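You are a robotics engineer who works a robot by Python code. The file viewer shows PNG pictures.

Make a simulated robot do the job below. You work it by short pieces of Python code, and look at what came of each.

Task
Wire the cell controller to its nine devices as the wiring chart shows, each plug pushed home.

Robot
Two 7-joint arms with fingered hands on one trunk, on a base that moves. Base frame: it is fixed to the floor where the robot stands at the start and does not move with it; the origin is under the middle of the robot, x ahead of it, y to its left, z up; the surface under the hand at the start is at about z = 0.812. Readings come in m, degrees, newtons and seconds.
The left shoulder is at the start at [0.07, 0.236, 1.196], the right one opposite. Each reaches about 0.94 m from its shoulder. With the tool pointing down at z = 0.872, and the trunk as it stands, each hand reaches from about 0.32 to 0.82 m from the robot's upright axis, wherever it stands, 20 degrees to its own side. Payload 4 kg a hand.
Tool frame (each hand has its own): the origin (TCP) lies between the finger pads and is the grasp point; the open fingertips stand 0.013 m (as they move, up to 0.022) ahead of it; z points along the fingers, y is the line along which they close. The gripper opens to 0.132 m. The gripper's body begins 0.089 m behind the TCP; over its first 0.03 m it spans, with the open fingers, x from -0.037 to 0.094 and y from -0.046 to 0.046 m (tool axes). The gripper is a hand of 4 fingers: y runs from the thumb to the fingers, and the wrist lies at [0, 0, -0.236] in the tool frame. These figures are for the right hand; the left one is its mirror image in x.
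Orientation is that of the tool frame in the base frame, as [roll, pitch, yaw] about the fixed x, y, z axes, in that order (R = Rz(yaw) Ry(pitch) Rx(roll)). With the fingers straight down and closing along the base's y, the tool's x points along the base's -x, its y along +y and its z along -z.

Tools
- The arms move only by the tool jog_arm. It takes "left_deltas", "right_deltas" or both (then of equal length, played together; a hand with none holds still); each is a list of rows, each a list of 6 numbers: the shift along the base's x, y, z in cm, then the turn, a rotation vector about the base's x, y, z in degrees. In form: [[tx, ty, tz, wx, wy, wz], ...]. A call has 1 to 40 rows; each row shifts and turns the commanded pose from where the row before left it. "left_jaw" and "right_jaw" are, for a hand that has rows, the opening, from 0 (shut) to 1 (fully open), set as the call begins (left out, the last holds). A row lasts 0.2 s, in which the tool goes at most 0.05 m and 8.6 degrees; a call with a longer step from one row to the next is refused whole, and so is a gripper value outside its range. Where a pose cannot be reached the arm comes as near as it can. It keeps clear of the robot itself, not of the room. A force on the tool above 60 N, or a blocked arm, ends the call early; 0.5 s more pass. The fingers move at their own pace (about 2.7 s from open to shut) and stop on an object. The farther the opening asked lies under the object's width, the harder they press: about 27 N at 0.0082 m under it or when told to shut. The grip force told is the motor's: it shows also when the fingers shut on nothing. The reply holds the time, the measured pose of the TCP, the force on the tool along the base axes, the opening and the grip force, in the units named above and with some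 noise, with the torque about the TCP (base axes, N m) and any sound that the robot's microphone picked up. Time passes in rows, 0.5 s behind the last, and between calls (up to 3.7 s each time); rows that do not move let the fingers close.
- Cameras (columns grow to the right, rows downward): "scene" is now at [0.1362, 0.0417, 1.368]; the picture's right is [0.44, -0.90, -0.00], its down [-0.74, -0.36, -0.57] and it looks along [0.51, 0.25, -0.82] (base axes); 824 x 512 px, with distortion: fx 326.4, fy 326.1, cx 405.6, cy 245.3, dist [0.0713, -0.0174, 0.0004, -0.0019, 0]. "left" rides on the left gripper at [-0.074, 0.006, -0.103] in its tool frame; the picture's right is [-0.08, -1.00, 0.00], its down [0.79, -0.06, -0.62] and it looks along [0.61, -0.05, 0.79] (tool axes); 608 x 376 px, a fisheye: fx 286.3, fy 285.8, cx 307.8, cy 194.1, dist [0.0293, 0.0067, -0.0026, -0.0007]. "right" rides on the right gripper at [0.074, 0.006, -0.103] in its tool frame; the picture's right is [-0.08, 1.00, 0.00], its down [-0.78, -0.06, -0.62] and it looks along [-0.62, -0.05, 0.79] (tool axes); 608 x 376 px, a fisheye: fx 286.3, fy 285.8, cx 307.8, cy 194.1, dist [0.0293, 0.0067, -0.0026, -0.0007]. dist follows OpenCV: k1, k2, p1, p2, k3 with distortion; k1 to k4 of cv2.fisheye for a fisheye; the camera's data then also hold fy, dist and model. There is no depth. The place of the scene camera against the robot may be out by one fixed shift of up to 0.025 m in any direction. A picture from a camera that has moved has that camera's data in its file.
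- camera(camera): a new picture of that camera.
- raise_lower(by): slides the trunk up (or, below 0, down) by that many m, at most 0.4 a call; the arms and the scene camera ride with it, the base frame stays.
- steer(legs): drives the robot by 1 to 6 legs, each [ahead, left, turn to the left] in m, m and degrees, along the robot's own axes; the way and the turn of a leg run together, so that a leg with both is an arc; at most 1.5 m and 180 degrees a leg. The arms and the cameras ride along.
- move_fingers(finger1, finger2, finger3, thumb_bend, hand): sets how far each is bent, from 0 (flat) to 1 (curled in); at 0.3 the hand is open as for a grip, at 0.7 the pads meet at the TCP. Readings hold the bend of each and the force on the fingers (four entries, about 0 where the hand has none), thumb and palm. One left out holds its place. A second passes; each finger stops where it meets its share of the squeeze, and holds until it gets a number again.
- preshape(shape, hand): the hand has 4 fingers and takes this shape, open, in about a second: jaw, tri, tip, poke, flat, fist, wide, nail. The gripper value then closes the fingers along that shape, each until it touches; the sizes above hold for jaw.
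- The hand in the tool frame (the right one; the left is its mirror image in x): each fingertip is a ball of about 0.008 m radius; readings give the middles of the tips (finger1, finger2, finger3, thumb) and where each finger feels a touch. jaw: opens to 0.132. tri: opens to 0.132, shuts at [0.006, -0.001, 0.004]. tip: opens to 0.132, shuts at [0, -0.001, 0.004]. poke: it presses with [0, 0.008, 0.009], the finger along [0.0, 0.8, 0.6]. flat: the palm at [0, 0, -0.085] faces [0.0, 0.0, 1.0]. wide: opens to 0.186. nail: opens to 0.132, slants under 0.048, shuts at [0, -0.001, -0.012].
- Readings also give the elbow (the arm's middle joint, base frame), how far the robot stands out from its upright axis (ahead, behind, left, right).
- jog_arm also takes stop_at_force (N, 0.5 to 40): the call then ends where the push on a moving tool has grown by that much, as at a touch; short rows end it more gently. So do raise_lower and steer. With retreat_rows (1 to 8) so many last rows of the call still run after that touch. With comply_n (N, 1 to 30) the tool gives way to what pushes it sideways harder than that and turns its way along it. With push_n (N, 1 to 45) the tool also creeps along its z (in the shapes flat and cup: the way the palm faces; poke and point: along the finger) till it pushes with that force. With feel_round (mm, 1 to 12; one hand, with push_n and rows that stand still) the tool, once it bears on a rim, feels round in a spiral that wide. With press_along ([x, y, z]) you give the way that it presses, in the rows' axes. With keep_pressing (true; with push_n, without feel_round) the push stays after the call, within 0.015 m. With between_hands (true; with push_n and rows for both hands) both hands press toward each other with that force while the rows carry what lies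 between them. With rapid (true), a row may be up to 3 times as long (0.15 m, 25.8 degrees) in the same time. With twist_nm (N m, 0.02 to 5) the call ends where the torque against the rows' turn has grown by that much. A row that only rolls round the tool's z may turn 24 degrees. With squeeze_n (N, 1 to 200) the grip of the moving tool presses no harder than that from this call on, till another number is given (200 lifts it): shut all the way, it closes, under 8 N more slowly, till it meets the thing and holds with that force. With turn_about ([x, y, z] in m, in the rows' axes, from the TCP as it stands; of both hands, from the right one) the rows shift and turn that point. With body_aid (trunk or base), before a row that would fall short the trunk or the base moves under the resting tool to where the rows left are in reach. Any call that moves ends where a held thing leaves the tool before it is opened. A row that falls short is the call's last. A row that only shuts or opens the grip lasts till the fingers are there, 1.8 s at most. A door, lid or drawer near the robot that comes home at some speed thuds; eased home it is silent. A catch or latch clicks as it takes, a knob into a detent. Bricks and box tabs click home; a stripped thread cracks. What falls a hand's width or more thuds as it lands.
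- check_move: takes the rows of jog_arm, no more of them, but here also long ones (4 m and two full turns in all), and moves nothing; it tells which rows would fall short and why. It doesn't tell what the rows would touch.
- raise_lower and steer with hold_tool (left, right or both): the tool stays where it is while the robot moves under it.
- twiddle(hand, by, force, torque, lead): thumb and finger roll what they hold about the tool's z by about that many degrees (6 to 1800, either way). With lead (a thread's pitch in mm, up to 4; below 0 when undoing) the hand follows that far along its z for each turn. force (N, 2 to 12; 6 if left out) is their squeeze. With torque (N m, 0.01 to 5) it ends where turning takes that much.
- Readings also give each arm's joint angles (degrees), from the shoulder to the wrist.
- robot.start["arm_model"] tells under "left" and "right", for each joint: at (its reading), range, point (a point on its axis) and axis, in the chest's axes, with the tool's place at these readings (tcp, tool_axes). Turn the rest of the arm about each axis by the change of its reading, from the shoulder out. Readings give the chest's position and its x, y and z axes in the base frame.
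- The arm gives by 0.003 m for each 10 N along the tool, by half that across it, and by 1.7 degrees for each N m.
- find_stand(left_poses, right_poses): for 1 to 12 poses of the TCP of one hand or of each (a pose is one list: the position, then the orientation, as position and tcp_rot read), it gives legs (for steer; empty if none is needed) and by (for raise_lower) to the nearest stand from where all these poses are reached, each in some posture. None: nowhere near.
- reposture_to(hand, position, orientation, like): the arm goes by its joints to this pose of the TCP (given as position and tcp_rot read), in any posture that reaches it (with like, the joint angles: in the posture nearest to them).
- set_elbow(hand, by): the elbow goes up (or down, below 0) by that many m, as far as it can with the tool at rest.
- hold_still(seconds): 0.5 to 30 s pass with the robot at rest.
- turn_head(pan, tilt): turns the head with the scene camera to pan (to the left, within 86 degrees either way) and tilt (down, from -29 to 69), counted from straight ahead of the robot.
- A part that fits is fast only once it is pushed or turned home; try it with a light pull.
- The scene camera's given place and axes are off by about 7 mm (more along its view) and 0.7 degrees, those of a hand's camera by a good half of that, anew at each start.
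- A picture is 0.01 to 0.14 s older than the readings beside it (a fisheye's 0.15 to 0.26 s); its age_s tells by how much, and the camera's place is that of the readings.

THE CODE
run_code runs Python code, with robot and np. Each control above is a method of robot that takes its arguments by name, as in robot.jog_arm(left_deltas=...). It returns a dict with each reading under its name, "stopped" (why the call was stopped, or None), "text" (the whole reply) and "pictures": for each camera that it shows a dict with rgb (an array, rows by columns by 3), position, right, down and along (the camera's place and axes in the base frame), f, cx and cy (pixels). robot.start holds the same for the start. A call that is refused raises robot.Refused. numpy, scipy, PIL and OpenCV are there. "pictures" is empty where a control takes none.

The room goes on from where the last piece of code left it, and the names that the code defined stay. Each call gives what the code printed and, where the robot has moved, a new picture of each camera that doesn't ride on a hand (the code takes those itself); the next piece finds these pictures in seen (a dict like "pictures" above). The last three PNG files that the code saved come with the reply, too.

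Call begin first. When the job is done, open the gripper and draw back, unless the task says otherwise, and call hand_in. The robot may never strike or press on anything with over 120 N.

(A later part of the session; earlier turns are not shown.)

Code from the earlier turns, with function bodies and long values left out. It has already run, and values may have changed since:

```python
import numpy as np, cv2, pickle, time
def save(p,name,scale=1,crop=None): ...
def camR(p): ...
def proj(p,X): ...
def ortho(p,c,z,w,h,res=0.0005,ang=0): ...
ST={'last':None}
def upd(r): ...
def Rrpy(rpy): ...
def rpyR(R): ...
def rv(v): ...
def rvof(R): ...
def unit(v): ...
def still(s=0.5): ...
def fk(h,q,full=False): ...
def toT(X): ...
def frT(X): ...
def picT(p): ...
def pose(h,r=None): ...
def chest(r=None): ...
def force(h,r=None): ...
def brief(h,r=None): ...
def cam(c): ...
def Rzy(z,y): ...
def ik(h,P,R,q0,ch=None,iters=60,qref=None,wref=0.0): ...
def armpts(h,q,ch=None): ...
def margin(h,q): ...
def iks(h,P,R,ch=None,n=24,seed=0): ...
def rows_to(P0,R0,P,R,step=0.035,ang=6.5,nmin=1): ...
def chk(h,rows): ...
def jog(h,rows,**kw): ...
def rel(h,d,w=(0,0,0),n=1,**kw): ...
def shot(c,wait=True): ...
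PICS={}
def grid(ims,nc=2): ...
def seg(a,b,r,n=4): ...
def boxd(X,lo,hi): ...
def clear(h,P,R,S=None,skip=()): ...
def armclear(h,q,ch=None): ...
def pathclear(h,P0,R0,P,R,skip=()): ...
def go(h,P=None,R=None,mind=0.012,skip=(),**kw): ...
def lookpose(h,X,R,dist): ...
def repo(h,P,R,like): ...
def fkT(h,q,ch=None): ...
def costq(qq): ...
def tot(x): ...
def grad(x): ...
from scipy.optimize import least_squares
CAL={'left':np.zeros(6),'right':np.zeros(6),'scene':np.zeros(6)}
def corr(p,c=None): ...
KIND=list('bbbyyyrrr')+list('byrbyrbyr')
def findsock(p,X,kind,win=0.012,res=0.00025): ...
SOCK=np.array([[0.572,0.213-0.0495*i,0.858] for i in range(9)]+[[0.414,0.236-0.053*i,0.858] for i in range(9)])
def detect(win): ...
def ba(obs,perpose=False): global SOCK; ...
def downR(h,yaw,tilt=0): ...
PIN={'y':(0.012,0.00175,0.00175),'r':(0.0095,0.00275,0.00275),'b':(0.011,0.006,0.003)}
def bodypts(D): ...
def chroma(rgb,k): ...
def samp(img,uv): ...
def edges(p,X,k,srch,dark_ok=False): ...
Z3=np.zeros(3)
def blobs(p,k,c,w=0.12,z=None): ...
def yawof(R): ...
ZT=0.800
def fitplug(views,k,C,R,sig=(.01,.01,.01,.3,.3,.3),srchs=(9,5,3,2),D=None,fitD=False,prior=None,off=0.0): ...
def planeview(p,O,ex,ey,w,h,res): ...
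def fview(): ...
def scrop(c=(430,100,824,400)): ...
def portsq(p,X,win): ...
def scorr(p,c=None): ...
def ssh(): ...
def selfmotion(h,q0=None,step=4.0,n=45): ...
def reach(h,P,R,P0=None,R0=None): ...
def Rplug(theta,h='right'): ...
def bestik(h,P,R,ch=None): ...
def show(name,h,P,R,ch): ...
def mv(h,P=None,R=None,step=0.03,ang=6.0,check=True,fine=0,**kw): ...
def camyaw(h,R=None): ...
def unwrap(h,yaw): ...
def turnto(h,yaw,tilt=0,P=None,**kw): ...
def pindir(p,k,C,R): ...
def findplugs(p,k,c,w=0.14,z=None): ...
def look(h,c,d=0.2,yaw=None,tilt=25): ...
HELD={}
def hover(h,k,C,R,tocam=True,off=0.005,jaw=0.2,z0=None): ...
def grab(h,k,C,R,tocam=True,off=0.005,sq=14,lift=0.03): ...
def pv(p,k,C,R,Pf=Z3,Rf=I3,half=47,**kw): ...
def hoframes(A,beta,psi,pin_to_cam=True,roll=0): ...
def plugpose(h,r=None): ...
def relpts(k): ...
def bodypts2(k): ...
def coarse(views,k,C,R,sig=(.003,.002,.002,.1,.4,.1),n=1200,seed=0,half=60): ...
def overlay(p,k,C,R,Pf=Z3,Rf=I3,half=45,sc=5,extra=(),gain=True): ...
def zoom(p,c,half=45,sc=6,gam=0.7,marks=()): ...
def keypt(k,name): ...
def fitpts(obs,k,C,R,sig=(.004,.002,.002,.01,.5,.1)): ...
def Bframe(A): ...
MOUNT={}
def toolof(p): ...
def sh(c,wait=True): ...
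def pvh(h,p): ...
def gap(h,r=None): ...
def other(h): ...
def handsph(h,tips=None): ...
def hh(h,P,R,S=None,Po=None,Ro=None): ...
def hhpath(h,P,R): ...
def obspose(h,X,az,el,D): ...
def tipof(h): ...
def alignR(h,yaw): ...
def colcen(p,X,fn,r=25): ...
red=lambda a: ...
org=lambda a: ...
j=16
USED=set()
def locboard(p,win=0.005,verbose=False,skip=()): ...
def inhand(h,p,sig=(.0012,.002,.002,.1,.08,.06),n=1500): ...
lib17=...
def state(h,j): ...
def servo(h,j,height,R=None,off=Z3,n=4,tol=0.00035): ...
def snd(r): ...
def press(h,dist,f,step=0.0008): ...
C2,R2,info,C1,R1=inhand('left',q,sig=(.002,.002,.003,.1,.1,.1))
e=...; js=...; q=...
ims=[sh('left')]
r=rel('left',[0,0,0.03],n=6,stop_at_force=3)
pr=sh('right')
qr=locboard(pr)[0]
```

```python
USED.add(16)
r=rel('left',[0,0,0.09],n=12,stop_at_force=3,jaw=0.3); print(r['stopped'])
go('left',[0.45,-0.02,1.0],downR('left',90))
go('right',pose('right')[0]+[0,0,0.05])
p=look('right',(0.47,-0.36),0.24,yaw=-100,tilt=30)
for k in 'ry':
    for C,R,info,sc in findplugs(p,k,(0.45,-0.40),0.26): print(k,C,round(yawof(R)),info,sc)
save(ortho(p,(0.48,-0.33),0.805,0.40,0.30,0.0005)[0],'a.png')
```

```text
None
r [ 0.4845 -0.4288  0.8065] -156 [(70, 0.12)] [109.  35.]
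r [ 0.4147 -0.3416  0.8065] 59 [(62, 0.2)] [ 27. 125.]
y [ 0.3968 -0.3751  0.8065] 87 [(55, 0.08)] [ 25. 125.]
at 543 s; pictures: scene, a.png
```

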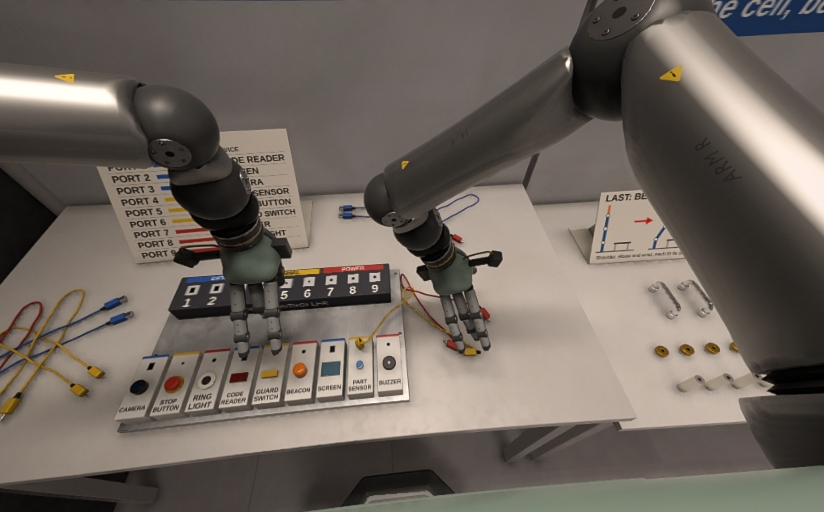

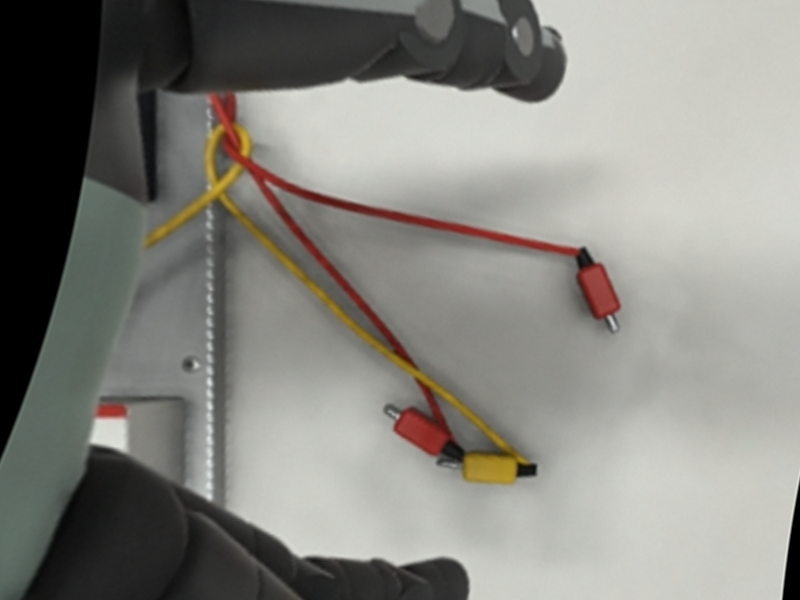

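```python
lib18 = r'''
def plugpose(h,r=None):
    P,R=pose(h,r); k,Ct,Rp=HELD[h]; return P+R@Ct,R@Rp
def Rplug(theta,h='right'):
    s=1 if h=='right' else -1; t=np.radians(theta); x=np.array([s*np.cos(t),0,np.sin(t)]); y=np.array([0,-s,0.]); return np.array([x,y,np.cross(x,y)]).T
def grab(h,k,C,R,tocam=True,off=0.005,sq=14,lift=0.03):
    yaw=yawof(R)+(0 if tocam else 180); Rt=downR(h,yaw); dz=C[2]-0.0065-ZT
    G=C+off*R[:,0]+Rt@[0,0.001,0]; G[2]=0.8205+dz
    go(h,G+[0,0,0.012],Rt,mind=-1,step=0.015); p=sh(h); P=p['tool'][0]; r=rel(h,G-P,n=4,stop_at_force=3.0)
    if not r['stopped']: r=rel(h,[0,0,-0.009],n=9,stop_at_force=2.0)
    p=sh(h); P,Rr=p['tool']; print('touch z',P[2].round(4),'xy err',(P-G)[:2].round(4),r[h+'_finger forces'])
    if P[2]>0.8175+dz: raise RuntimeError('stopped high')
    r=jog(h,[[0]*6]*10,jaw=0.02,squeeze_n=sq); w=gap(h); print('grip',round(w,4),r[h+'_finger forces'])
    if not 0.0235<w<0.033: raise RuntimeError('bad grip')
    upd(robot.move_fingers(hand=h,finger1=0,finger3=0))
    Ct=Rr.T@(C-P); Rp=Rr.T@R; Ct[1]=-0.0005; Ct[2]=0.0062
    rel(h,[0,0,lift],n=int(lift/0.008)+1)
    HELD[h]=[k,Ct,Rp]; p=sh(h); Ct,Rp,info,_,_=inhand(h,p,sig=(.002,.002,.0005,.06,.08,.08))
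    HELD[h]=[k,Ct,Rp]; print('in hand',Ct,Rp[:,0].round(2),Rp[:,2].round(2),info); return p
def pick(h,k,C,R,tocam=True,**kw):
    C,R,p1=hover(h,k,C,R,tocam); p2=grab(h,k,C,R,tocam,**kw); return [overlay(p1,k,C,R,half=47,sc=4),overlay(p2,*HELD[h],*p2['tool'],half=47,sc=4)]
HO={}
def ho1(A,H,psi,beta=60,roll=0,side=1):
    B=other(A); k,Ct,Rt=HELD[A]; tocam=Rt[0,0]*(1 if A=='right' else -1)>0
    d,RA,RB=hoframes(A,beta,psi,tocam,roll); H=np.array(H,float); P=pose(A)[0]
    if P[2]<0.9: go(A,[P[0],P[1],0.91],step=0.015)
    turnto(A,psi+(0 if tocam else 180),0,H,step=0.02,ang=5); go(A,H,RA,ang=5)
    pa=sh(A); Ct,Rt,info,_,_=inhand(A,pa,sig=(.001,.001,.0004,.04,.06,.05)); HELD[A]=[k,Ct,Rt]; print('A holds',Ct,Rt[:,0].round(2),info)
    return hoB(A,pa,side)
def hoB(A,pa,side=1):
    B=other(A); k,Ct,Rt=HELD[A]
    PA,RA=pa['tool']; C=PA+RA@Ct; Rp=RA@Rt; d=Rp[:,0]; RB=Rzy(d,Rp[:,2]*np.sign(Rp[:,2]@RA[:,2])); PB=C-RB@[0,0,0.0085]
    s=(-1 if B=='left' else 1)*side; HO.update(A=A,C=C,Rp=Rp,RB=RB,PB=PB)
    P1=PB+RB@[s*0.05,0,-0.07]; assert hhpath(B,P1,RB)>0.01
    go(B,P1,RB,jaw=0.25); go(B,PB+RB@[s*0.035,0,-0.022],RB,step=0.012); go(B,PB+RB@[0,0,-0.022],RB,step=0.008)
    pb=sh(B); pa=sh(A); HO['pb']=pb; HO['pa']=pa; PBm,RBm=pb['tool']; print('B at',(RB.T@(PBm-PB)*1000).round(1))
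    C=pa['tool'][0]+pa['tool'][1]@Ct; Rp=pa['tool'][1]@Rt; HO.update(C=C,Rp=Rp)
    return [pv(pb,k,C,Rp),pv(pa,k,C,Rp)]
def ho2(shift=(0,0,0),sq=20):
    A=HO['A']; B=other(A); k=HELD[A][0]; C,Rp,RB=HO['C'],HO['Rp'],HO['RB']; PB=C-RB@[0,0,0.0085]+RB@np.array(shift,float)
    dP=PB-HO['pb']['tool'][0]; lat=dP-RB[:,2]*(dP@RB[:,2]); rel(B,lat+0.2*(dP-lat),n=2)
    r=rel(B,0.8*(dP-lat),n=6,stop_at_force=3)
    if r['stopped']: raise RuntimeError('B stopped')
    r=jog(B,[[0]*6]*10,jaw=0.01,squeeze_n=sq); print('B grip',round(gap(B),4),r[B+'_finger forces'],r[B+'_touch'],force(B).round(1))
    if not 0.0235<gap(B)<0.031: raise RuntimeError('bad grip')
    upd(robot.move_fingers(hand=B,finger1=0,finger3=0))
    jog(A,[[0]*6]*6,jaw=0.28); r=rel(A,RB[:,2]*0.04,n=6,stop_at_force=4)
    if r['stopped']: raise RuntimeError('A stopped')
    P,R=pose(A); go(A,P-R[:,2]*0.07+RB[:,2]*0.04,step=0.02); del HELD[A]
    HELD[B]=[k,np.array([0,0.0,0.0085]),Rplug(90,B)]; p=sh(B)
    Ct,Rt,info,_,_=inhand(B,p,sig=(.0012,.002,.003,.12,.12,.08)); HELD[B]=[k,Ct,Rt]; print('B holds',Ct,Rt[:,0].round(3),Rt[:,1].round(2),info)
    return [overlay(p,*HELD[B],*p['tool'],half=47,sc=4)]
'''
open('lib18.py','w').write(lib18); exec(lib18)
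HELD.clear()
C,R=findplugs(p,'r',(0.4845,-0.4288))[0][:2]
ims=pick('right','r',C,R)
ims2=ho1('right',[0.57,-0.27,0.96],-45)
save(grid([np.hstack(ims)]+ims2,1),'a.png')
```

```text
hover [ 0.4845 -0.4272  0.8065] -156.6 moved [0.     0.0016 0.    ] [(65, 0.21)]
touch z 0.8152 xy err [-0.0005  0.    ] [0.1, 0.3, 0.0, 0.1, 0.0, 0.1]
grip 0.0254 [3.2, 12.5, 0.0, 0.1, 12.5, 0.0]
in hand [-0.0036 -0.001   0.0062] [ 1.   -0.01  0.01] [ 0.01  0.03 -1.  ] [(64, 0.26)]
A holds [-0.0041 -0.001   0.0059] [ 1.   -0.01  0.09] [(60, 0.3)]
B at [ -0.8  -2.2 -23.2]
at 578 s; pictures: scene, a.png
```

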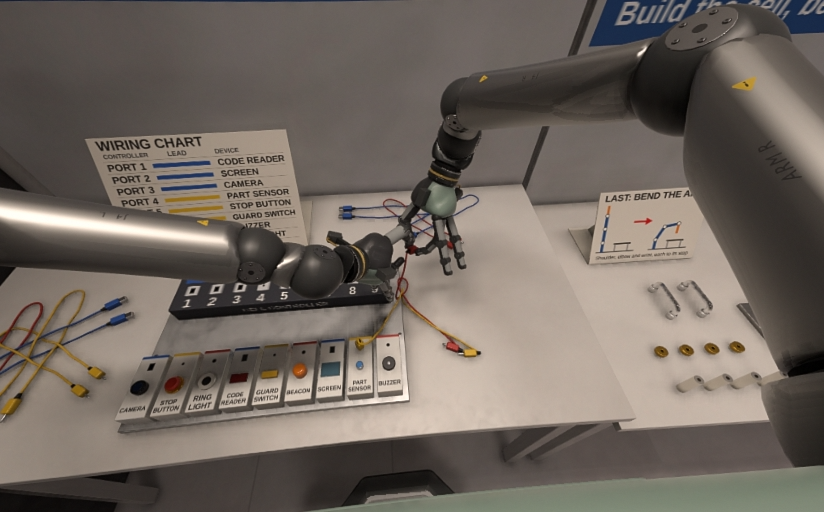

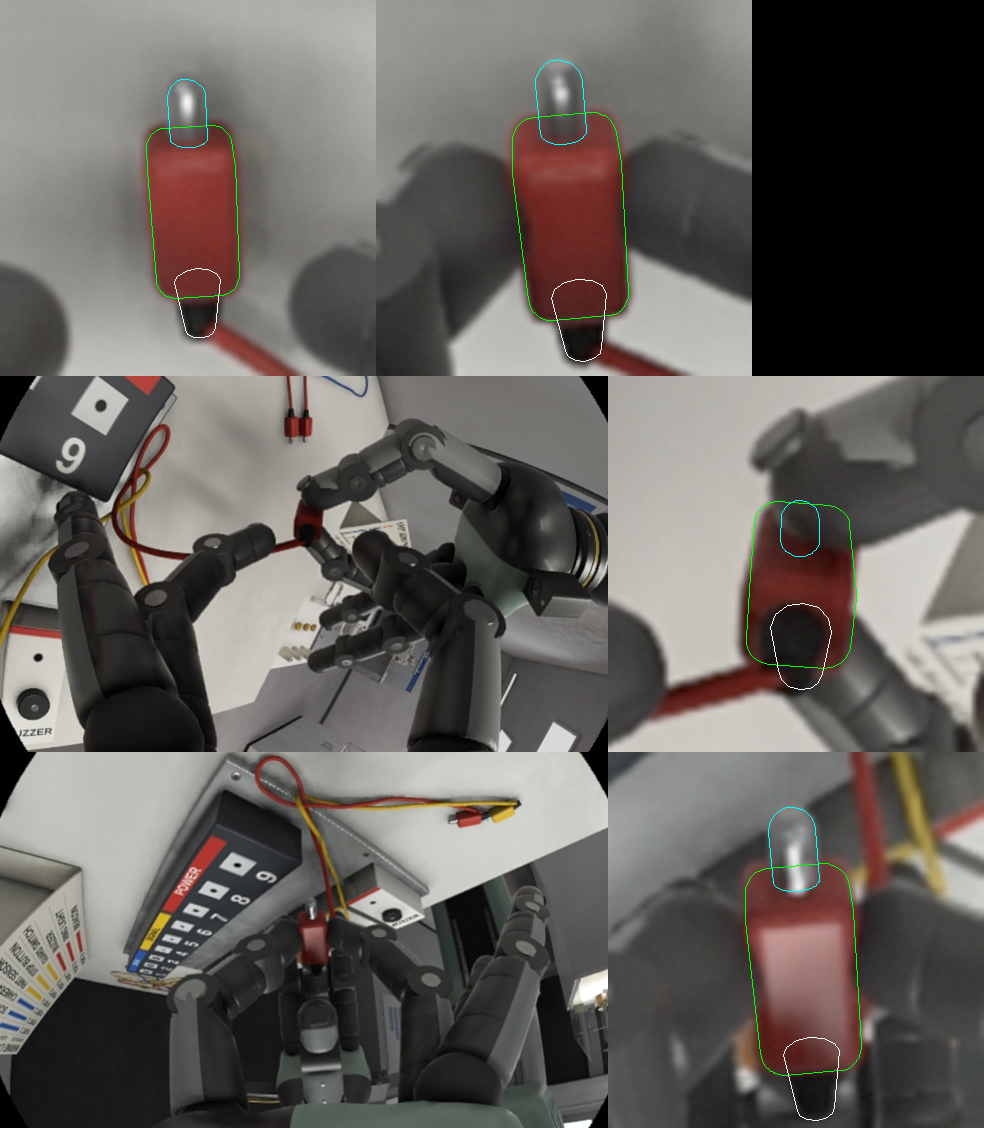

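```python
lib19 = r'''
def ins1(h,j,yaw,via=None,high=0.955):
    k=HELD[h][0]; assert KIND[j]==k and j not in USED
    R=downR(h,yaw); P=SOCK[j]+[0,0,0.012]-R@tipof(h); P0=pose(h)[0]
    for V in via or []: go(h,V,downR(h,yaw),step=0.015,ang=4)
    assert hhpath(h,[P[0],P[1],high],R)>0.01
    turnto(h,yaw,0,[P[0],P[1],high],step=0.015,ang=4)
    r=rel(h,P-pose(h)[0],n=8,stop_at_force=3)
    if r['stopped']: print('stopped on the way down',force(h).round(1),r[h+'_finger forces'])
    q,js,e=state(h,j); Ct,Rt,info,C1,R1=inhand(h,q,sig=(.0008,.0015,.0012,.1,.08,.06)); HELD[h]=[k,Ct,Rt]
    print('holds',Ct,Rt[:,0].round(3),Rt[:,1].round(2),info,'coarse',C1,R1[:,0].round(3),'board',js,(e*1000).round(1))
    return [pv(q,*HELD[h],*q['tool'],extra=[SOCK[j]])]
def ins2(h,j,yaw,off=Z3,R=None,f=3.5):
    k=HELD[h][0]
    q,e=servo(h,j,0.003,alignR(h,yaw) if R is None else R,off=np.array(off,float))
    r=press(h,e[2]+0.005,f); q,js,e=state(h,j); print(' tip',(e*1000).round(1),force(h).round(1),js); return q,e
def home(h,j,fmax=17):
    k=HELD[h][0]; L=PIN[k][0]; heard=[]
    for i in range(14):
        q,js,e=state(h,j); F=force(h); 
        if i: print('  ',(e*1000).round(1),F.round(1),s1)
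        if heard and F[2]>12 or F[2]>fmax: break
        if e[2]<-L-0.006: break
        lat=np.clip(F*0.00012,-0.0004,0.0004)*[1,1,0]*(np.linalg.norm(F[:2])>1.5)
        r=rel(h,lat+[0,0,-0.003 if not heard else -0.002],n=3); s1=snd(r); heard+=s1
    return q,e,heard
def letgo(h,j,jaw=0.2,up=0.10):
    F=force(h); rel(h,[0,0,max(0,F[2]-2)*0.00045],n=2)
    r=jog(h,[[0]*6]*5,jaw=jaw); s=snd(r); k=HELD[h][0]; USED.add(j)
    r=rel(h,[0,0,0.025],n=6,stop_at_force=2.5); s+=snd(r); p=sh(h); q=locboard(p)[0]
    if r['stopped']: print('STOPPED rising',force(h)); return [q['rgb']]
    r=rel(h,[0,0,up-0.025],n=10,stop_at_force=2.5); s+=snd(r); print('released',s,r['stopped']); del HELD[h]
    return [np.hstack([q['rgb'],zoom(q,SOCK[j]+[0,0,0.012],47,4)]),sh(h)['rgb']]
'''
open('lib19.py','w').write(lib19); exec(lib19)
ims=ho2()
go('right',[0.60,-0.42,1.0])
j=17; ims2=ins1('left',j,100)
save(grid([np.hstack(ims+ims2)],1),'a.png')
```

```text
B grip 0.025 [0.2, 18.9, 0.0, 0.0, 17.9, 0.0] [None, [0.0, 0.0072, 0.0055], None, [0.0, -0.0069, 0.0027]] [ 0.1  0.2 -0.1]
B holds [ 0.0001 -0.0003  0.0075] [-0.016 -0.082  0.997] [0.   1.   0.08] [(53, 0.23)]
holds [ 0.0003 -0.0001  0.0074] [-0.022 -0.11   0.994] [0.04 0.99 0.11] [(53, 0.22)] coarse [ 0.0003 -0.0003  0.0072] [ 0.003 -0.088  0.996] board [7, 8] [ 0.  -0.6 12.2]
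at 602 s; pictures: scene, a.png
```

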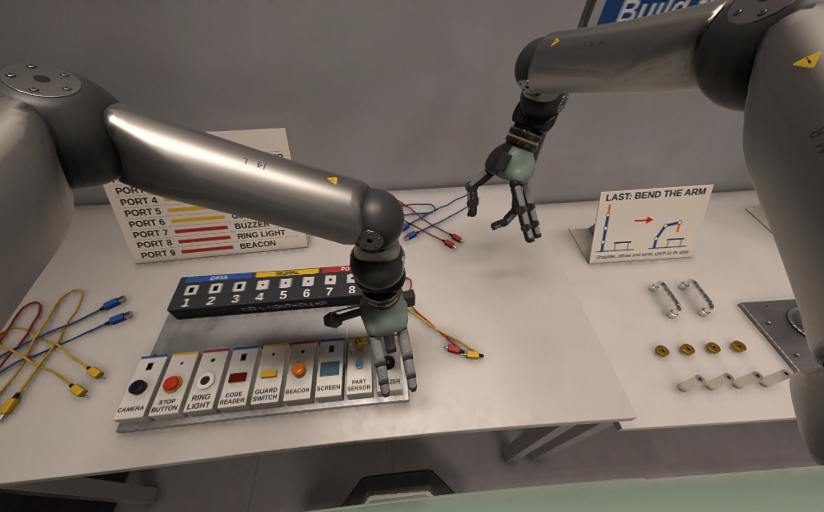

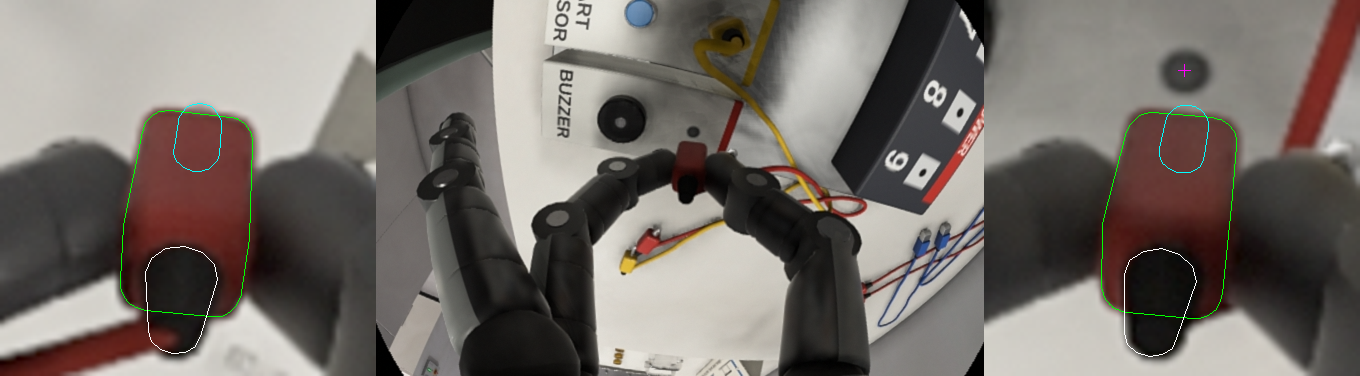

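```python
q,e=ins2('left',j,100)
ims=[overlay(q,*HELD['left'],*q['tool'],half=47,sc=4,extra=[SOCK[j]])]
if e[2]<-0.0022:
    q,e,heard=home('left',j); ims.append(overlay(q,*HELD['left'],*q['tool'],half=47,sc=4,extra=[SOCK[j]]))
    if heard: ims+=letgo('left',j)[:1]
save(np.hstack(ims),'a.png')
```

```text
servo [ 0.65 -0.54 12.45] 6.1 [7, 8]
 servo [-0.56  0.08  3.81] 0.2 [8]
 servo [0.2  0.65 1.94] 0.0 [8]
 servo [ 0.28 -0.57  2.9 ] 0.0 [8]
 press 6.9 mm F [-0.2  0.4  0.4] stopped in row 9 (left hand): the force on the tool changed  []
 tip [ 0.5 -1.1 -3.3] [0.4 0.3 0.4] [8]
   [ 0.6 -1.2 -4.6] [0.6 0.9 5.4] []
   [ 0.1 -1.  -5.5] [0.6 0.7 7.6] []
   [-0.1 -1.5 -7.1] [-0.3  0.6 12. ] []
   [  0.2  -0.9 -11.3] [0.3 0.9 9.8] ['heard: snap']
   [  0.9  -1.3 -11.8] [-1.3  1.5 13.9] []
released [] None
at 625 s; pictures: scene, a.png
```

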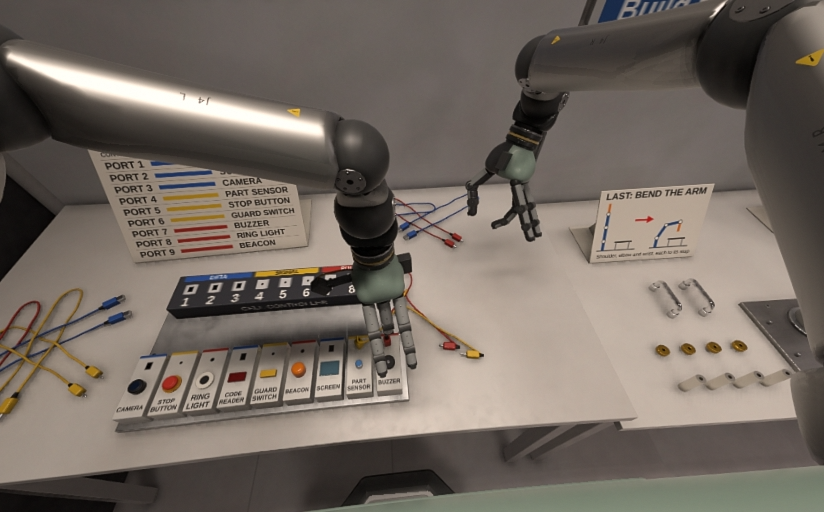

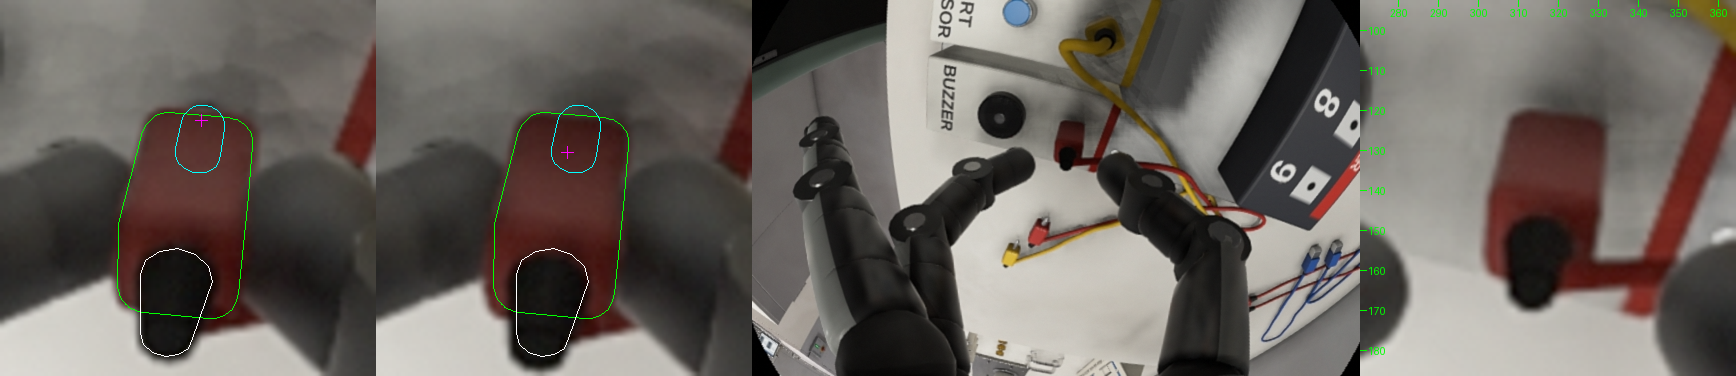

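```python
lib20 = r'''
LRES=0.0005
def patch(p,X,w,h):
    im,f=ortho(p,X,X[2],w,h,LRES); return im.astype(np.float32),f
def flat(im):
    g=np.log(im+12); return g-cv2.GaussianBlur(g,(0,0),9)
def visible(p,X,m=10,dmax=0.34):
    uv=proj(p,X)[0]; H,W=p['rgb'].shape[:2]; v=X-p['position']; d=np.linalg.norm(v)
    return m<uv[0]<W-m and m<uv[1]<H-m and d<dmax and -v[2]/d>0.33
def findmark(p,i,win=0.004):
    X,w,h,T=MARKS[i]
    if not visible(p,X): return None
    im,f=patch(p,X,w+2*win+1e-6,h+2*win+1e-6); c=cv2.matchTemplate(flat(im),T,cv2.TM_CCOEFF_NORMED)
    y,x=np.unravel_index(c.argmax(),c.shape)
    if c[y,x]<0.80 or y in(0,c.shape[0]-1) or x in(0,c.shape[1]-1): return None
    dx=0.5*(c[y,x-1]-c[y,x+1])/(c[y,x-1]-2*c[y,x]+c[y,x+1]); dy=0.5*(c[y-1,x]-c[y+1,x])/(c[y-1,x]-2*c[y,x]+c[y+1,x])
    return proj(p,f(x+dx+T.shape[1]/2,y+dy+T.shape[0]/2))[0]
def locboard(p,win=0.005,verbose=False,skip=()):
    js=[];uvs=[];Xs=[];sg=[]
    for j in range(18):
        if j in USED or j in skip: continue
        uv=findsock(p,SOCK[j],KIND[j],win)
        if uv is not None: js.append(j); uvs.append(uv); Xs.append(SOCK[j]); sg.append(0.15)
    for i in range(len(MARKS)):
        uv=findmark(p,i,win)
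        if uv is not None: js.append('m%d'%i); uvs.append(uv); Xs.append(MARKS[i][0]); sg.append(0.25)
    if len(js)==0: return p,[],np.zeros(6)
    uvs=np.array(uvs); Xs=np.array(Xs); sg=np.array(sg)[:,None]
    def f(c):
        d=((proj(corr(p,c),Xs)-uvs)/sg).ravel(); d=np.sign(d)*2*np.sqrt(np.log1p((d/2)**2))
        return np.r_[d,c[:3]/0.0015,c[3:]/0.002]
    s=least_squares(lambda c:np.r_[(proj(corr(p,c),Xs)-uvs).ravel()/0.6,c[:3]/0.0015,c[3:]/0.002],np.zeros(6),x_scale=0.001)
    s=least_squares(f,s.x,x_scale=0.001); q=corr(p,s.x)
    if 'tool' in p:
        M=camR(q)@camR(p).T; q['tool']=(q['position']+M@(p['tool'][0]-p['position']),M@p['tool'][1])
    if verbose: print('board',js,(s.x*1000).round(1),np.abs(proj(q,Xs)-uvs).max(1).round(2))
    return q,len(js),s.x
'''
U0=set(USED); USED.clear()
REF=[locboard(corr(PICS[k]))[0] for k in PICS if k[:2] in('lc','rc','rb')]; USED.update(U0)
open('lib20.py','w').write(lib20); exec(lib20)
cand=[(SOCK[j]+[-0.032,0,0],0.022,0.024) for j in range(9)]
cand+=[(SOCK[j]+[-0.073,0,0],0.044,0.022) for j in range(9,18)]
cand+=[(SOCK[j]+[0.0135,s*0.022,0],0.012,0.010) for j in range(9,18) for s in (1,-1)][:0]
cand+=[(np.array([0.6005,v,0.8585]),w,0.016) for v,w in [(0.171,0.044),(0.0205,0.056),(-0.13,0.056),(0.096,0.016),(-0.055,0.016)]]
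MARKS=[]; show=[]
for X,w,h in cand:
    L=[]
    for p in REF:
        if visible(p,X,25,0.27):
            im,_=patch(p,X,w+0.012+1e-6,h+0.012+1e-6); L.append((flat(im)[12:-12,12:-12],im[12:-12,12:-12]))
    if not L: print('none',X); continue
    A=np.array([(l[0]-l[0].mean()).ravel()/np.linalg.norm(l[0]-l[0].mean()) for l in L]); G=A@A.T; i=np.argmax((G>0.85).sum(1)+G.mean(1)); ok=G[i]>0.85
    MARKS.append((X,w,h,np.mean([l[0] for l,o in zip(L,ok) if o],0).astype(np.float32))); show.append(np.mean([l[1] for l,o in zip(L,ok) if o],0).astype(np.uint8)); print(ok.sum(),end=' ')
save(grid(show,9),'b.png')
pickle.dump((CAL,SOCK,MARKS,MOUNT),open('cal.pkl','wb'))
locboard(sh('left'),verbose=True)
go('left',[0.45,-0.02,1.02],downR('left',90))
p=look('right',(0.43,-0.33),0.20,yaw=-100,tilt=30)
for k in 'ry':
    for C,R,info,sc in findplugs(p,k,(0.43,-0.36),0.2): print(k,C,round(yawof(R)),info,sc)
save(ortho(p,(0.46,-0.30),0.805,0.30,0.22,0.0004)[0],'a.png')
```

```text
6 6 6 7 7 7 8 7 6 none [0.3384 0.2449 0.8495]
2 1 2 1 3 4 2 2 6 2 5 5 4 board [6, 7, 8, 'm7', 'm8', 'm16', 'm19'] [ 0.3  0.8  0.7 -0.8 -1.   1.8] [0.09 0.06 0.01 0.07 0.12 0.14 0.21]
r [ 0.4118 -0.333   0.8065] 81 [(62, 0.11)] [22. 78.]
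y [ 0.3901 -0.3794  0.8065] 82 [(58, 0.05)] [ 36. 120.]
at 632 s; pictures: scene, b.png, a.png
```

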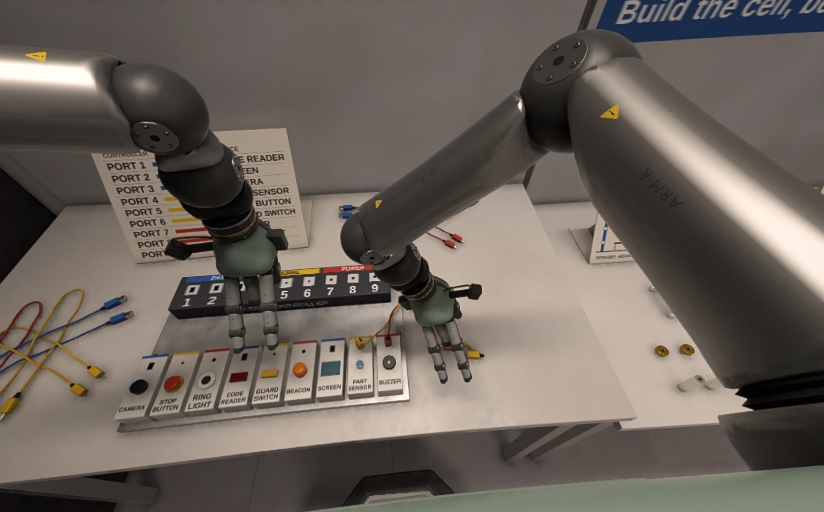

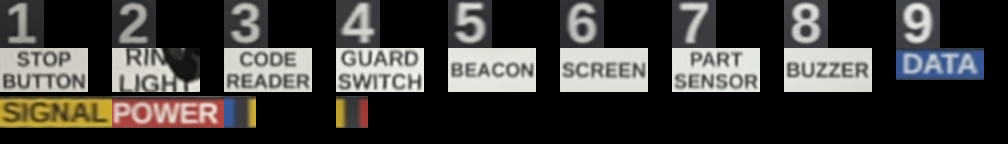

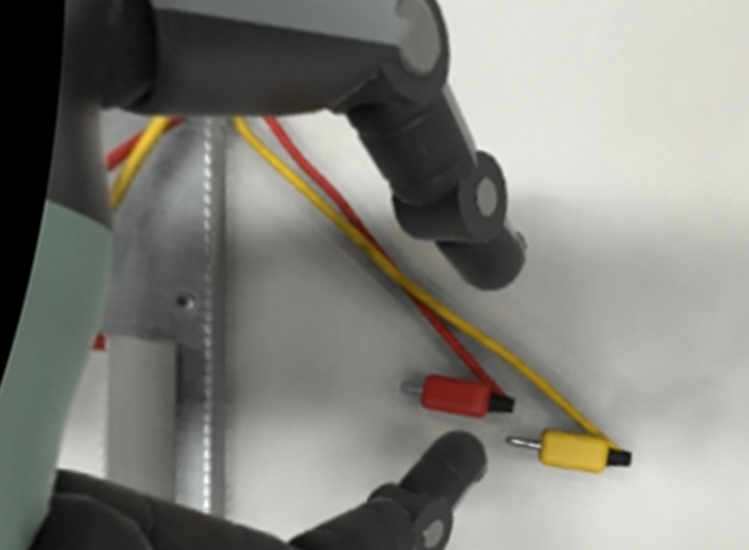

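```python
MARKS.pop(10)
C,R=findplugs(p,'r',(0.4118,-0.333))[0][:2]
go('right',pose('right')[0]+[0,0,0.05])
C,R,p1=hover('right','r',C,R,jaw=0.16); brief('right')
p2=grab('right','r',C,R,off=0.0055)
ims=[overlay(p1,'r',C,R,half=47,sc=4),overlay(p2,*HELD['right'],*p2['tool'],half=47,sc=4)]
ims2=ho1('right',[0.57,-0.25,0.98],-45)
save(grid([np.hstack(ims)]+ims2,1),'a.png',0.85)
```

```text
hover [ 0.4108 -0.3347  0.8066] 80.7 moved [-0.0011 -0.0017  0.    ] [(64, 0.19)]
R t 642.7 p [ 0.4141 -0.3279  0.8479] z [-0.    0.01 -1.  ] y [ 0.99 -0.16 -0.  ] F [ 0.1  0.1 -0.4] w 0.0213 g 0.1 q [103, 19, -138, 115, -44, -6, -172] stop: None
touch z 0.8171 xy err [0.001  0.0009] [0.0, 0.0, 0.0, 0.0, 0.0, 0.1]
grip 0.0256 [0.0, 12.9, 0.0, 0.0, 13.1, 0.0]
in hand [-0.0024  0.0003  0.0064] [1.   0.08 0.01] [ 0.01 -0.01 -1.  ] [(55, 0.29)]
A holds [-0.0023  0.0006  0.0063] [1.   0.06 0.05] [(55, 0.17)]
B at [  0.5   0.1 -24.3]
at 671 s; pictures: scene, a.png
```

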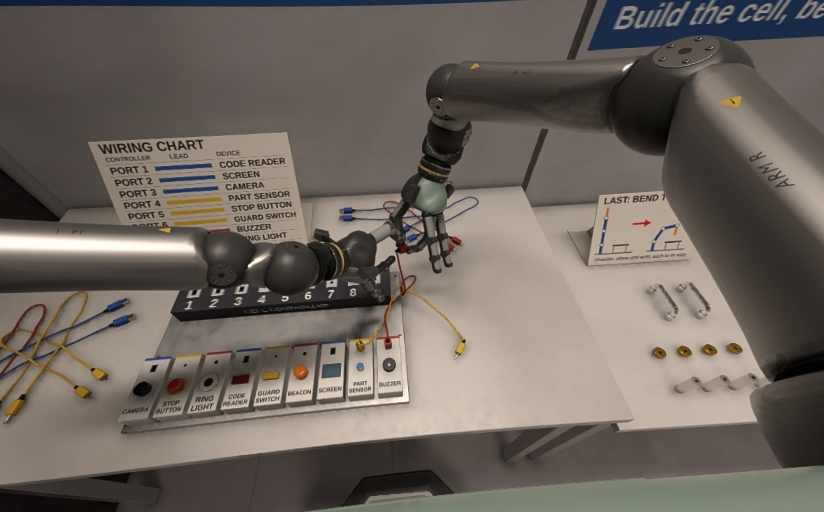

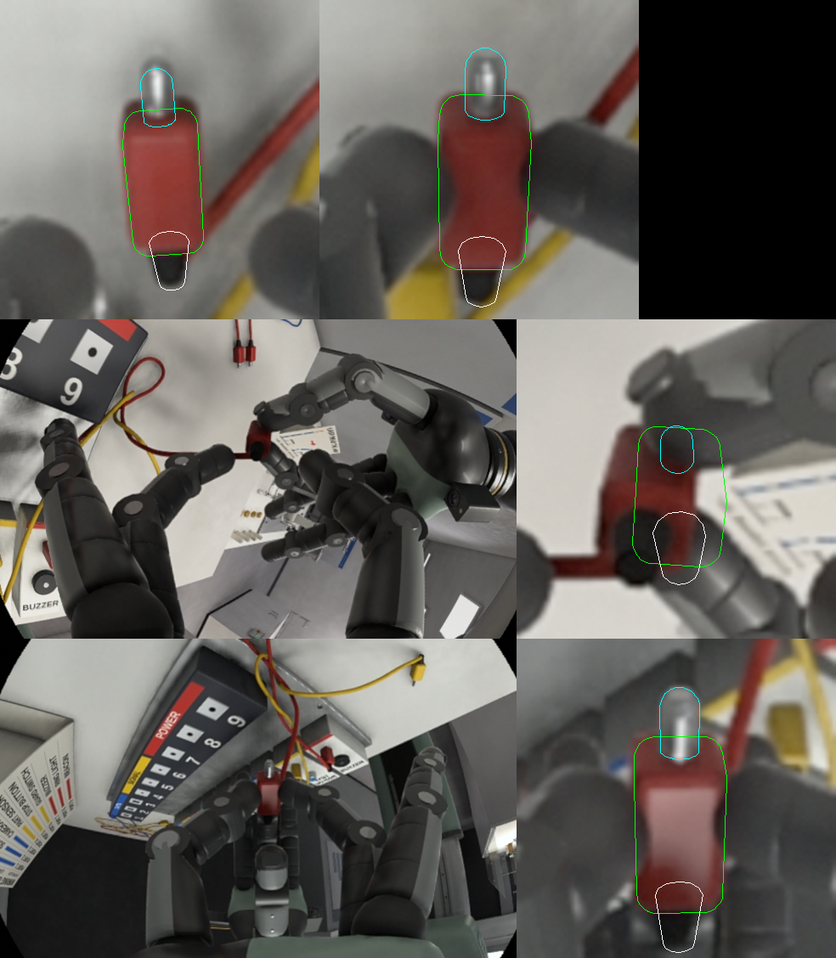

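```python
lib21 = r'''
def hofit(sy=0.004):
    A=HO['A']; k=HELD[A][0]; pb,pa=HO['pb'],HO['pa']; P,R=pb['tool']
    Cb,Rb=R.T@(HO['C']-P),R.T@HO['Rp']
    C1,R1=coarse([(pb,P,R),(pa,P,R)],k,Cb,Rb,sig=(.0012,sy,.002,.1,.15,.08),n=2000)
    print('B sees shift',((C1-Cb)*1000).round(1),'turn',rvof(R1@Rb.T).round(1)); HO['C2'],HO['Rp2']=P+R@C1,R@R1
    return [overlay(v,k,C1,R1,P,R,half=47,sc=4) for v in (pb,pa)]
def hoaccept(rot=True):
    HO['C'],HO['Rp']=HO['C2'],HO['Rp2']
'''
open('lib21.py','w').write(lib21); exec(lib21)
save(np.hstack(hofit()),'a.png'); print(ST['last']['right_touch'],ST['last']['right_finger forces'])
```

```text
B sees shift [ 0.2  4.1 -2.9] turn [3.2 2.7 1.6]
[None, [0.0003, 0.0084, 0.0047], None, [-0.0014, -0.0062, 0.004]] [0.0, 13.0, 0.1, 0.0, 13.0, 0.0]
at 671 s; pictures: a.png
```

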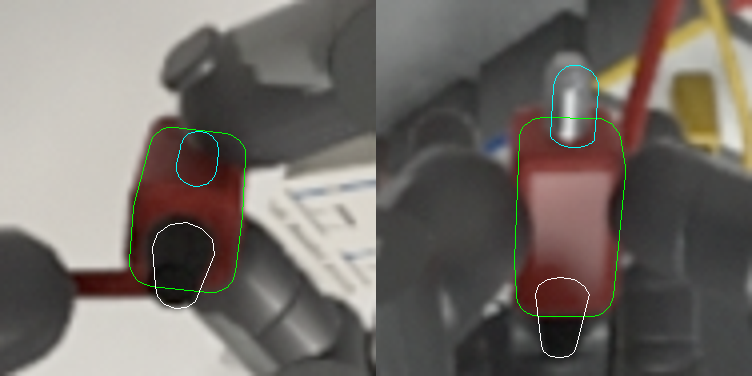

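```python
ims=ho2(shift=(0,0.0048,-0.0015))
go('right',[0.60,-0.42,1.0])
j=6; ims2=ins1('left',j,90)
save(np.hstack(ims+ims2),'a.png')
```

```text
B grip 0.0265 [0.0, 10.3, 0.1, 0.0, 10.8, 0.1] [None, [-0.0005, 0.0082, 0.0053], None, [-0.0013, -0.0068, 0.0054]] [-0.1 -0.2  0.5]
B holds [-0.      0.0004  0.0076] [ 0.019 -0.064  0.998] [-0.04  1.    0.06] [(49, 0.16)]
holds [-0.0004  0.0007  0.0068] [-0.015 -0.101  0.995] [-0.01  0.99  0.1 ] [(53, 0.12)] coarse [-0.0001  0.0004  0.0073] [-0.013 -0.086  0.996] board 8 [ 0.8 -0.2 11.7]
at 694 s; pictures: scene, a.png
```

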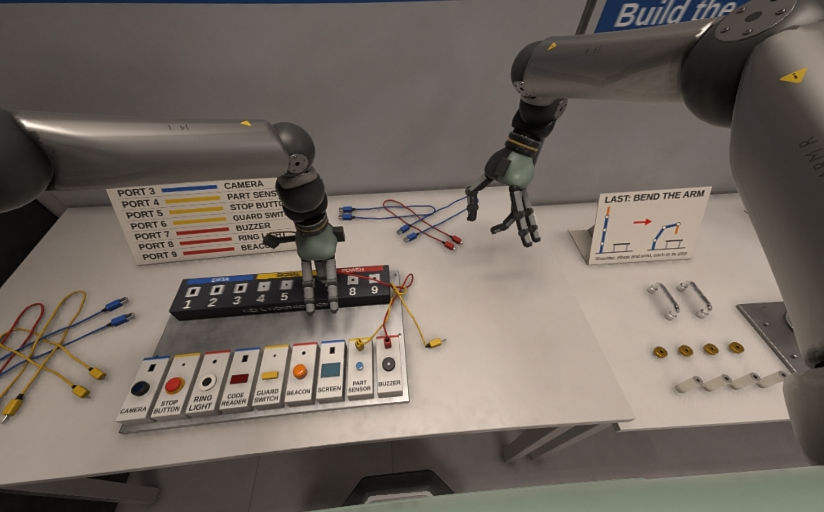

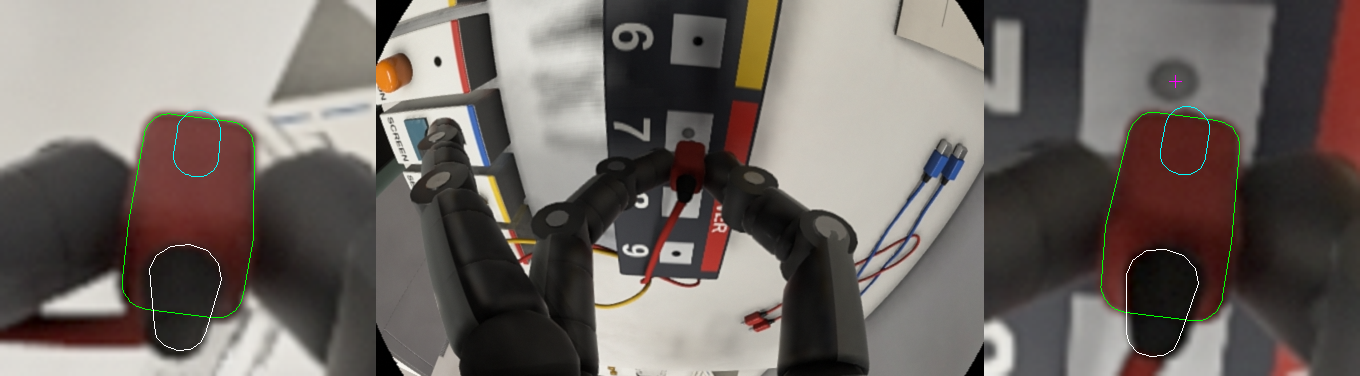

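```python
def tighten(h,sq=20):
    r=jog(h,[[0]*6]*8,jaw=0.0,squeeze_n=sq); r=still(1.0); r=upd(robot.move_fingers(hand=h,finger1=0,finger3=0)); print('squeeze',r[h+'_finger forces'])
def refit(h,j):
    q,js,e=state(h,j); k=HELD[h][0]; Ct,Rt,info,C1,R1=inhand(h,q,sig=(.0008,.0015,.0012,.1,.08,.06)); HELD[h]=[k,Ct,Rt]; print('holds',Ct,Rt[:,0].round(3),info); return q
def finish(h,j,yaw,R=None,off=Z3,**kw):
    q,e=ins2(h,j,yaw,R=R,off=off)
    ims=[overlay(q,*HELD[h],*q['tool'],half=47,sc=4,extra=[SOCK[j]])]
    if e[2]<-0.0022:
        q,e,heard=home(h,j)
        if heard: ims=letgo(h,j,**kw)
        else: ims.append(overlay(q,*HELD[h],*q['tool'],half=47,sc=4,extra=[SOCK[j]]))
    save(np.hstack(ims),'a.png',0.8)
tighten('left'); refit('left',j); finish('left',j,90)
```

```text
squeeze [0.0, 10.1, 0.0, 0.0, 10.2, 0.0]
holds [-0.0007  0.0009  0.0062] [-0.012 -0.102  0.995] [(54, 0.15)]
 servo [ 1.16  1.25 13.2 ] 6.2 8
 servo [-0.71  0.13  4.34] 0.3 7
 servo [0.47 0.33 2.48] 0.0 7
 servo [-0.11  0.1   2.63] 0.0 7
 press 4.2 mm F [-0.1  0.   0.4] stopped in row 9 (left hand): the force on the tool changed  []
 tip [-0.   0.2 -1. ] [-0.   0.8  0.4] 7
at 706 s; pictures: scene, a.png
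```

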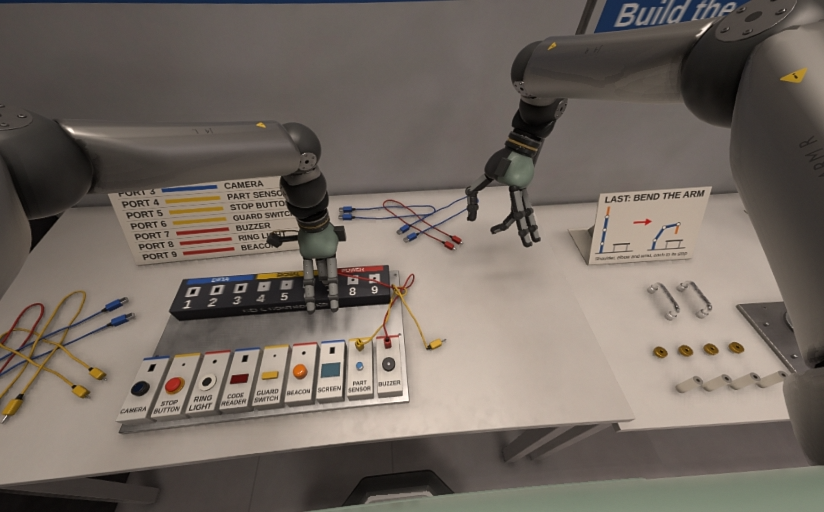

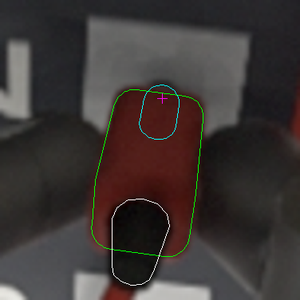

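```python
for i in range(4):
    r=rel('left',[0,0,-0.0015],n=2); q,js,e=state('left',j); print((e*1000).round(1),force('left').round(1),snd(r))
    if force('left')[2]>7: break
save(overlay(q,*HELD['left'],*q['tool'],half=47,sc=4,extra=[SOCK[j]]),'a.png')
```

```text
[-0.2  0.4 -1.5] [0.4 0.4 3.6] []
[-0.   0.3 -2.5] [-0.1  0.1  4.7] []
[ 0.1  0.  -3.2] [-0.6  0.   6. ] []
[ 0.   0.2 -3.8] [-0.3  0.2  7.5] []
at 711 s; pictures: scene, a.png
```

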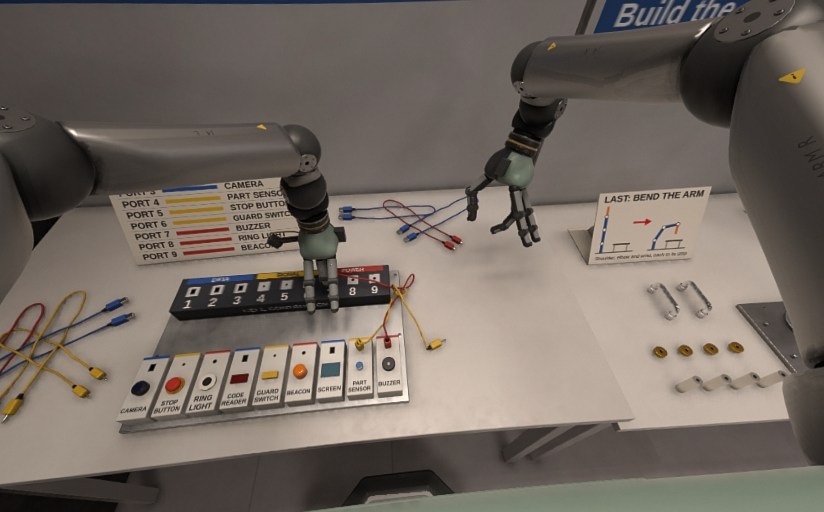

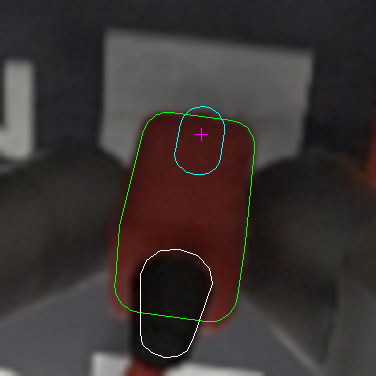

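```python
q,e,heard=home('left',j)
if heard: ims=letgo('left',j)
else: ims=[overlay(q,*HELD['left'],*q['tool'],half=47,sc=4,extra=[SOCK[j]])]
save(np.hstack(ims),'a.png',0.8)
```

```text
[ 0.5 -0.4 -5.9] [ 0.3  0.1 10.7] []
   [  0.5  -0.2 -10. ] [0.4 0.4 8.8] ['heard: snap']
   [  0.6   0.  -10.2] [ 0.5  0.7 10. ] []
   [  1.1   0.1 -11.7] [ 0.5  2.3 12.4] []
released [] None
at 726 s; pictures: scene, a.png
```

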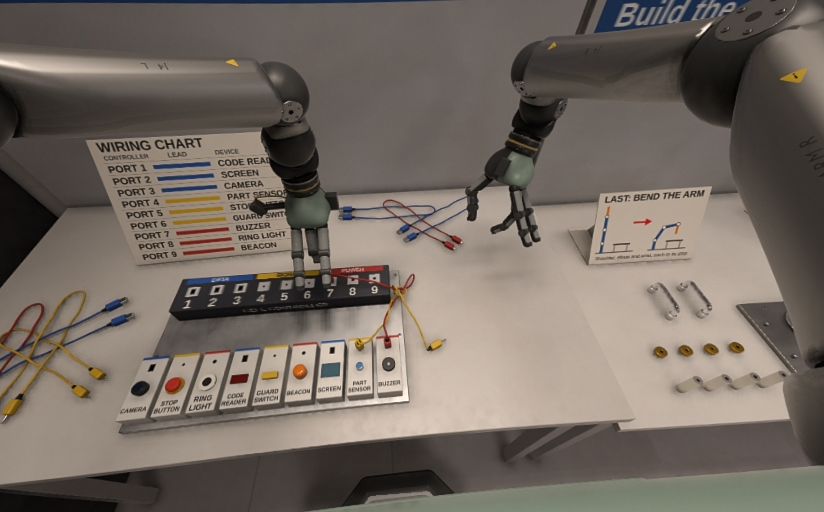

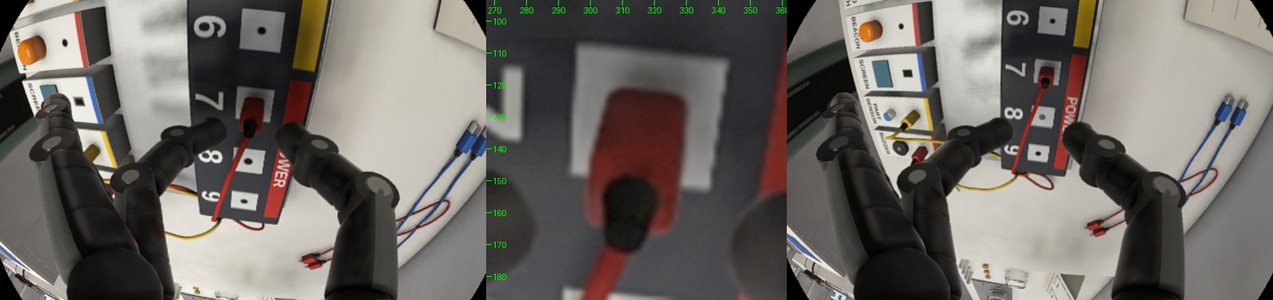

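```python
go('left',[0.45,-0.02,1.02],downR('left',90))
p=look('right',(0.43,-0.33),0.22,yaw=-100,tilt=25) 
jog('right',[[0]*6]*5,jaw=0.6); p=sh('right')
F=findplugs(p,'y',(0.43,-0.33),0.16)
for C,R,info,sc in F: print(C,round(yawof(R)),info,sc)
save(np.hstack([p['rgb'],overlay(p,'y',*F[0][:2],half=47,sc=4)]),'a.png')
```

```text
[ 0.421  -0.3056  0.8065] -66 [(70, 0.1)] [110.  20.]
at 734 s; pictures: scene, a.png
```

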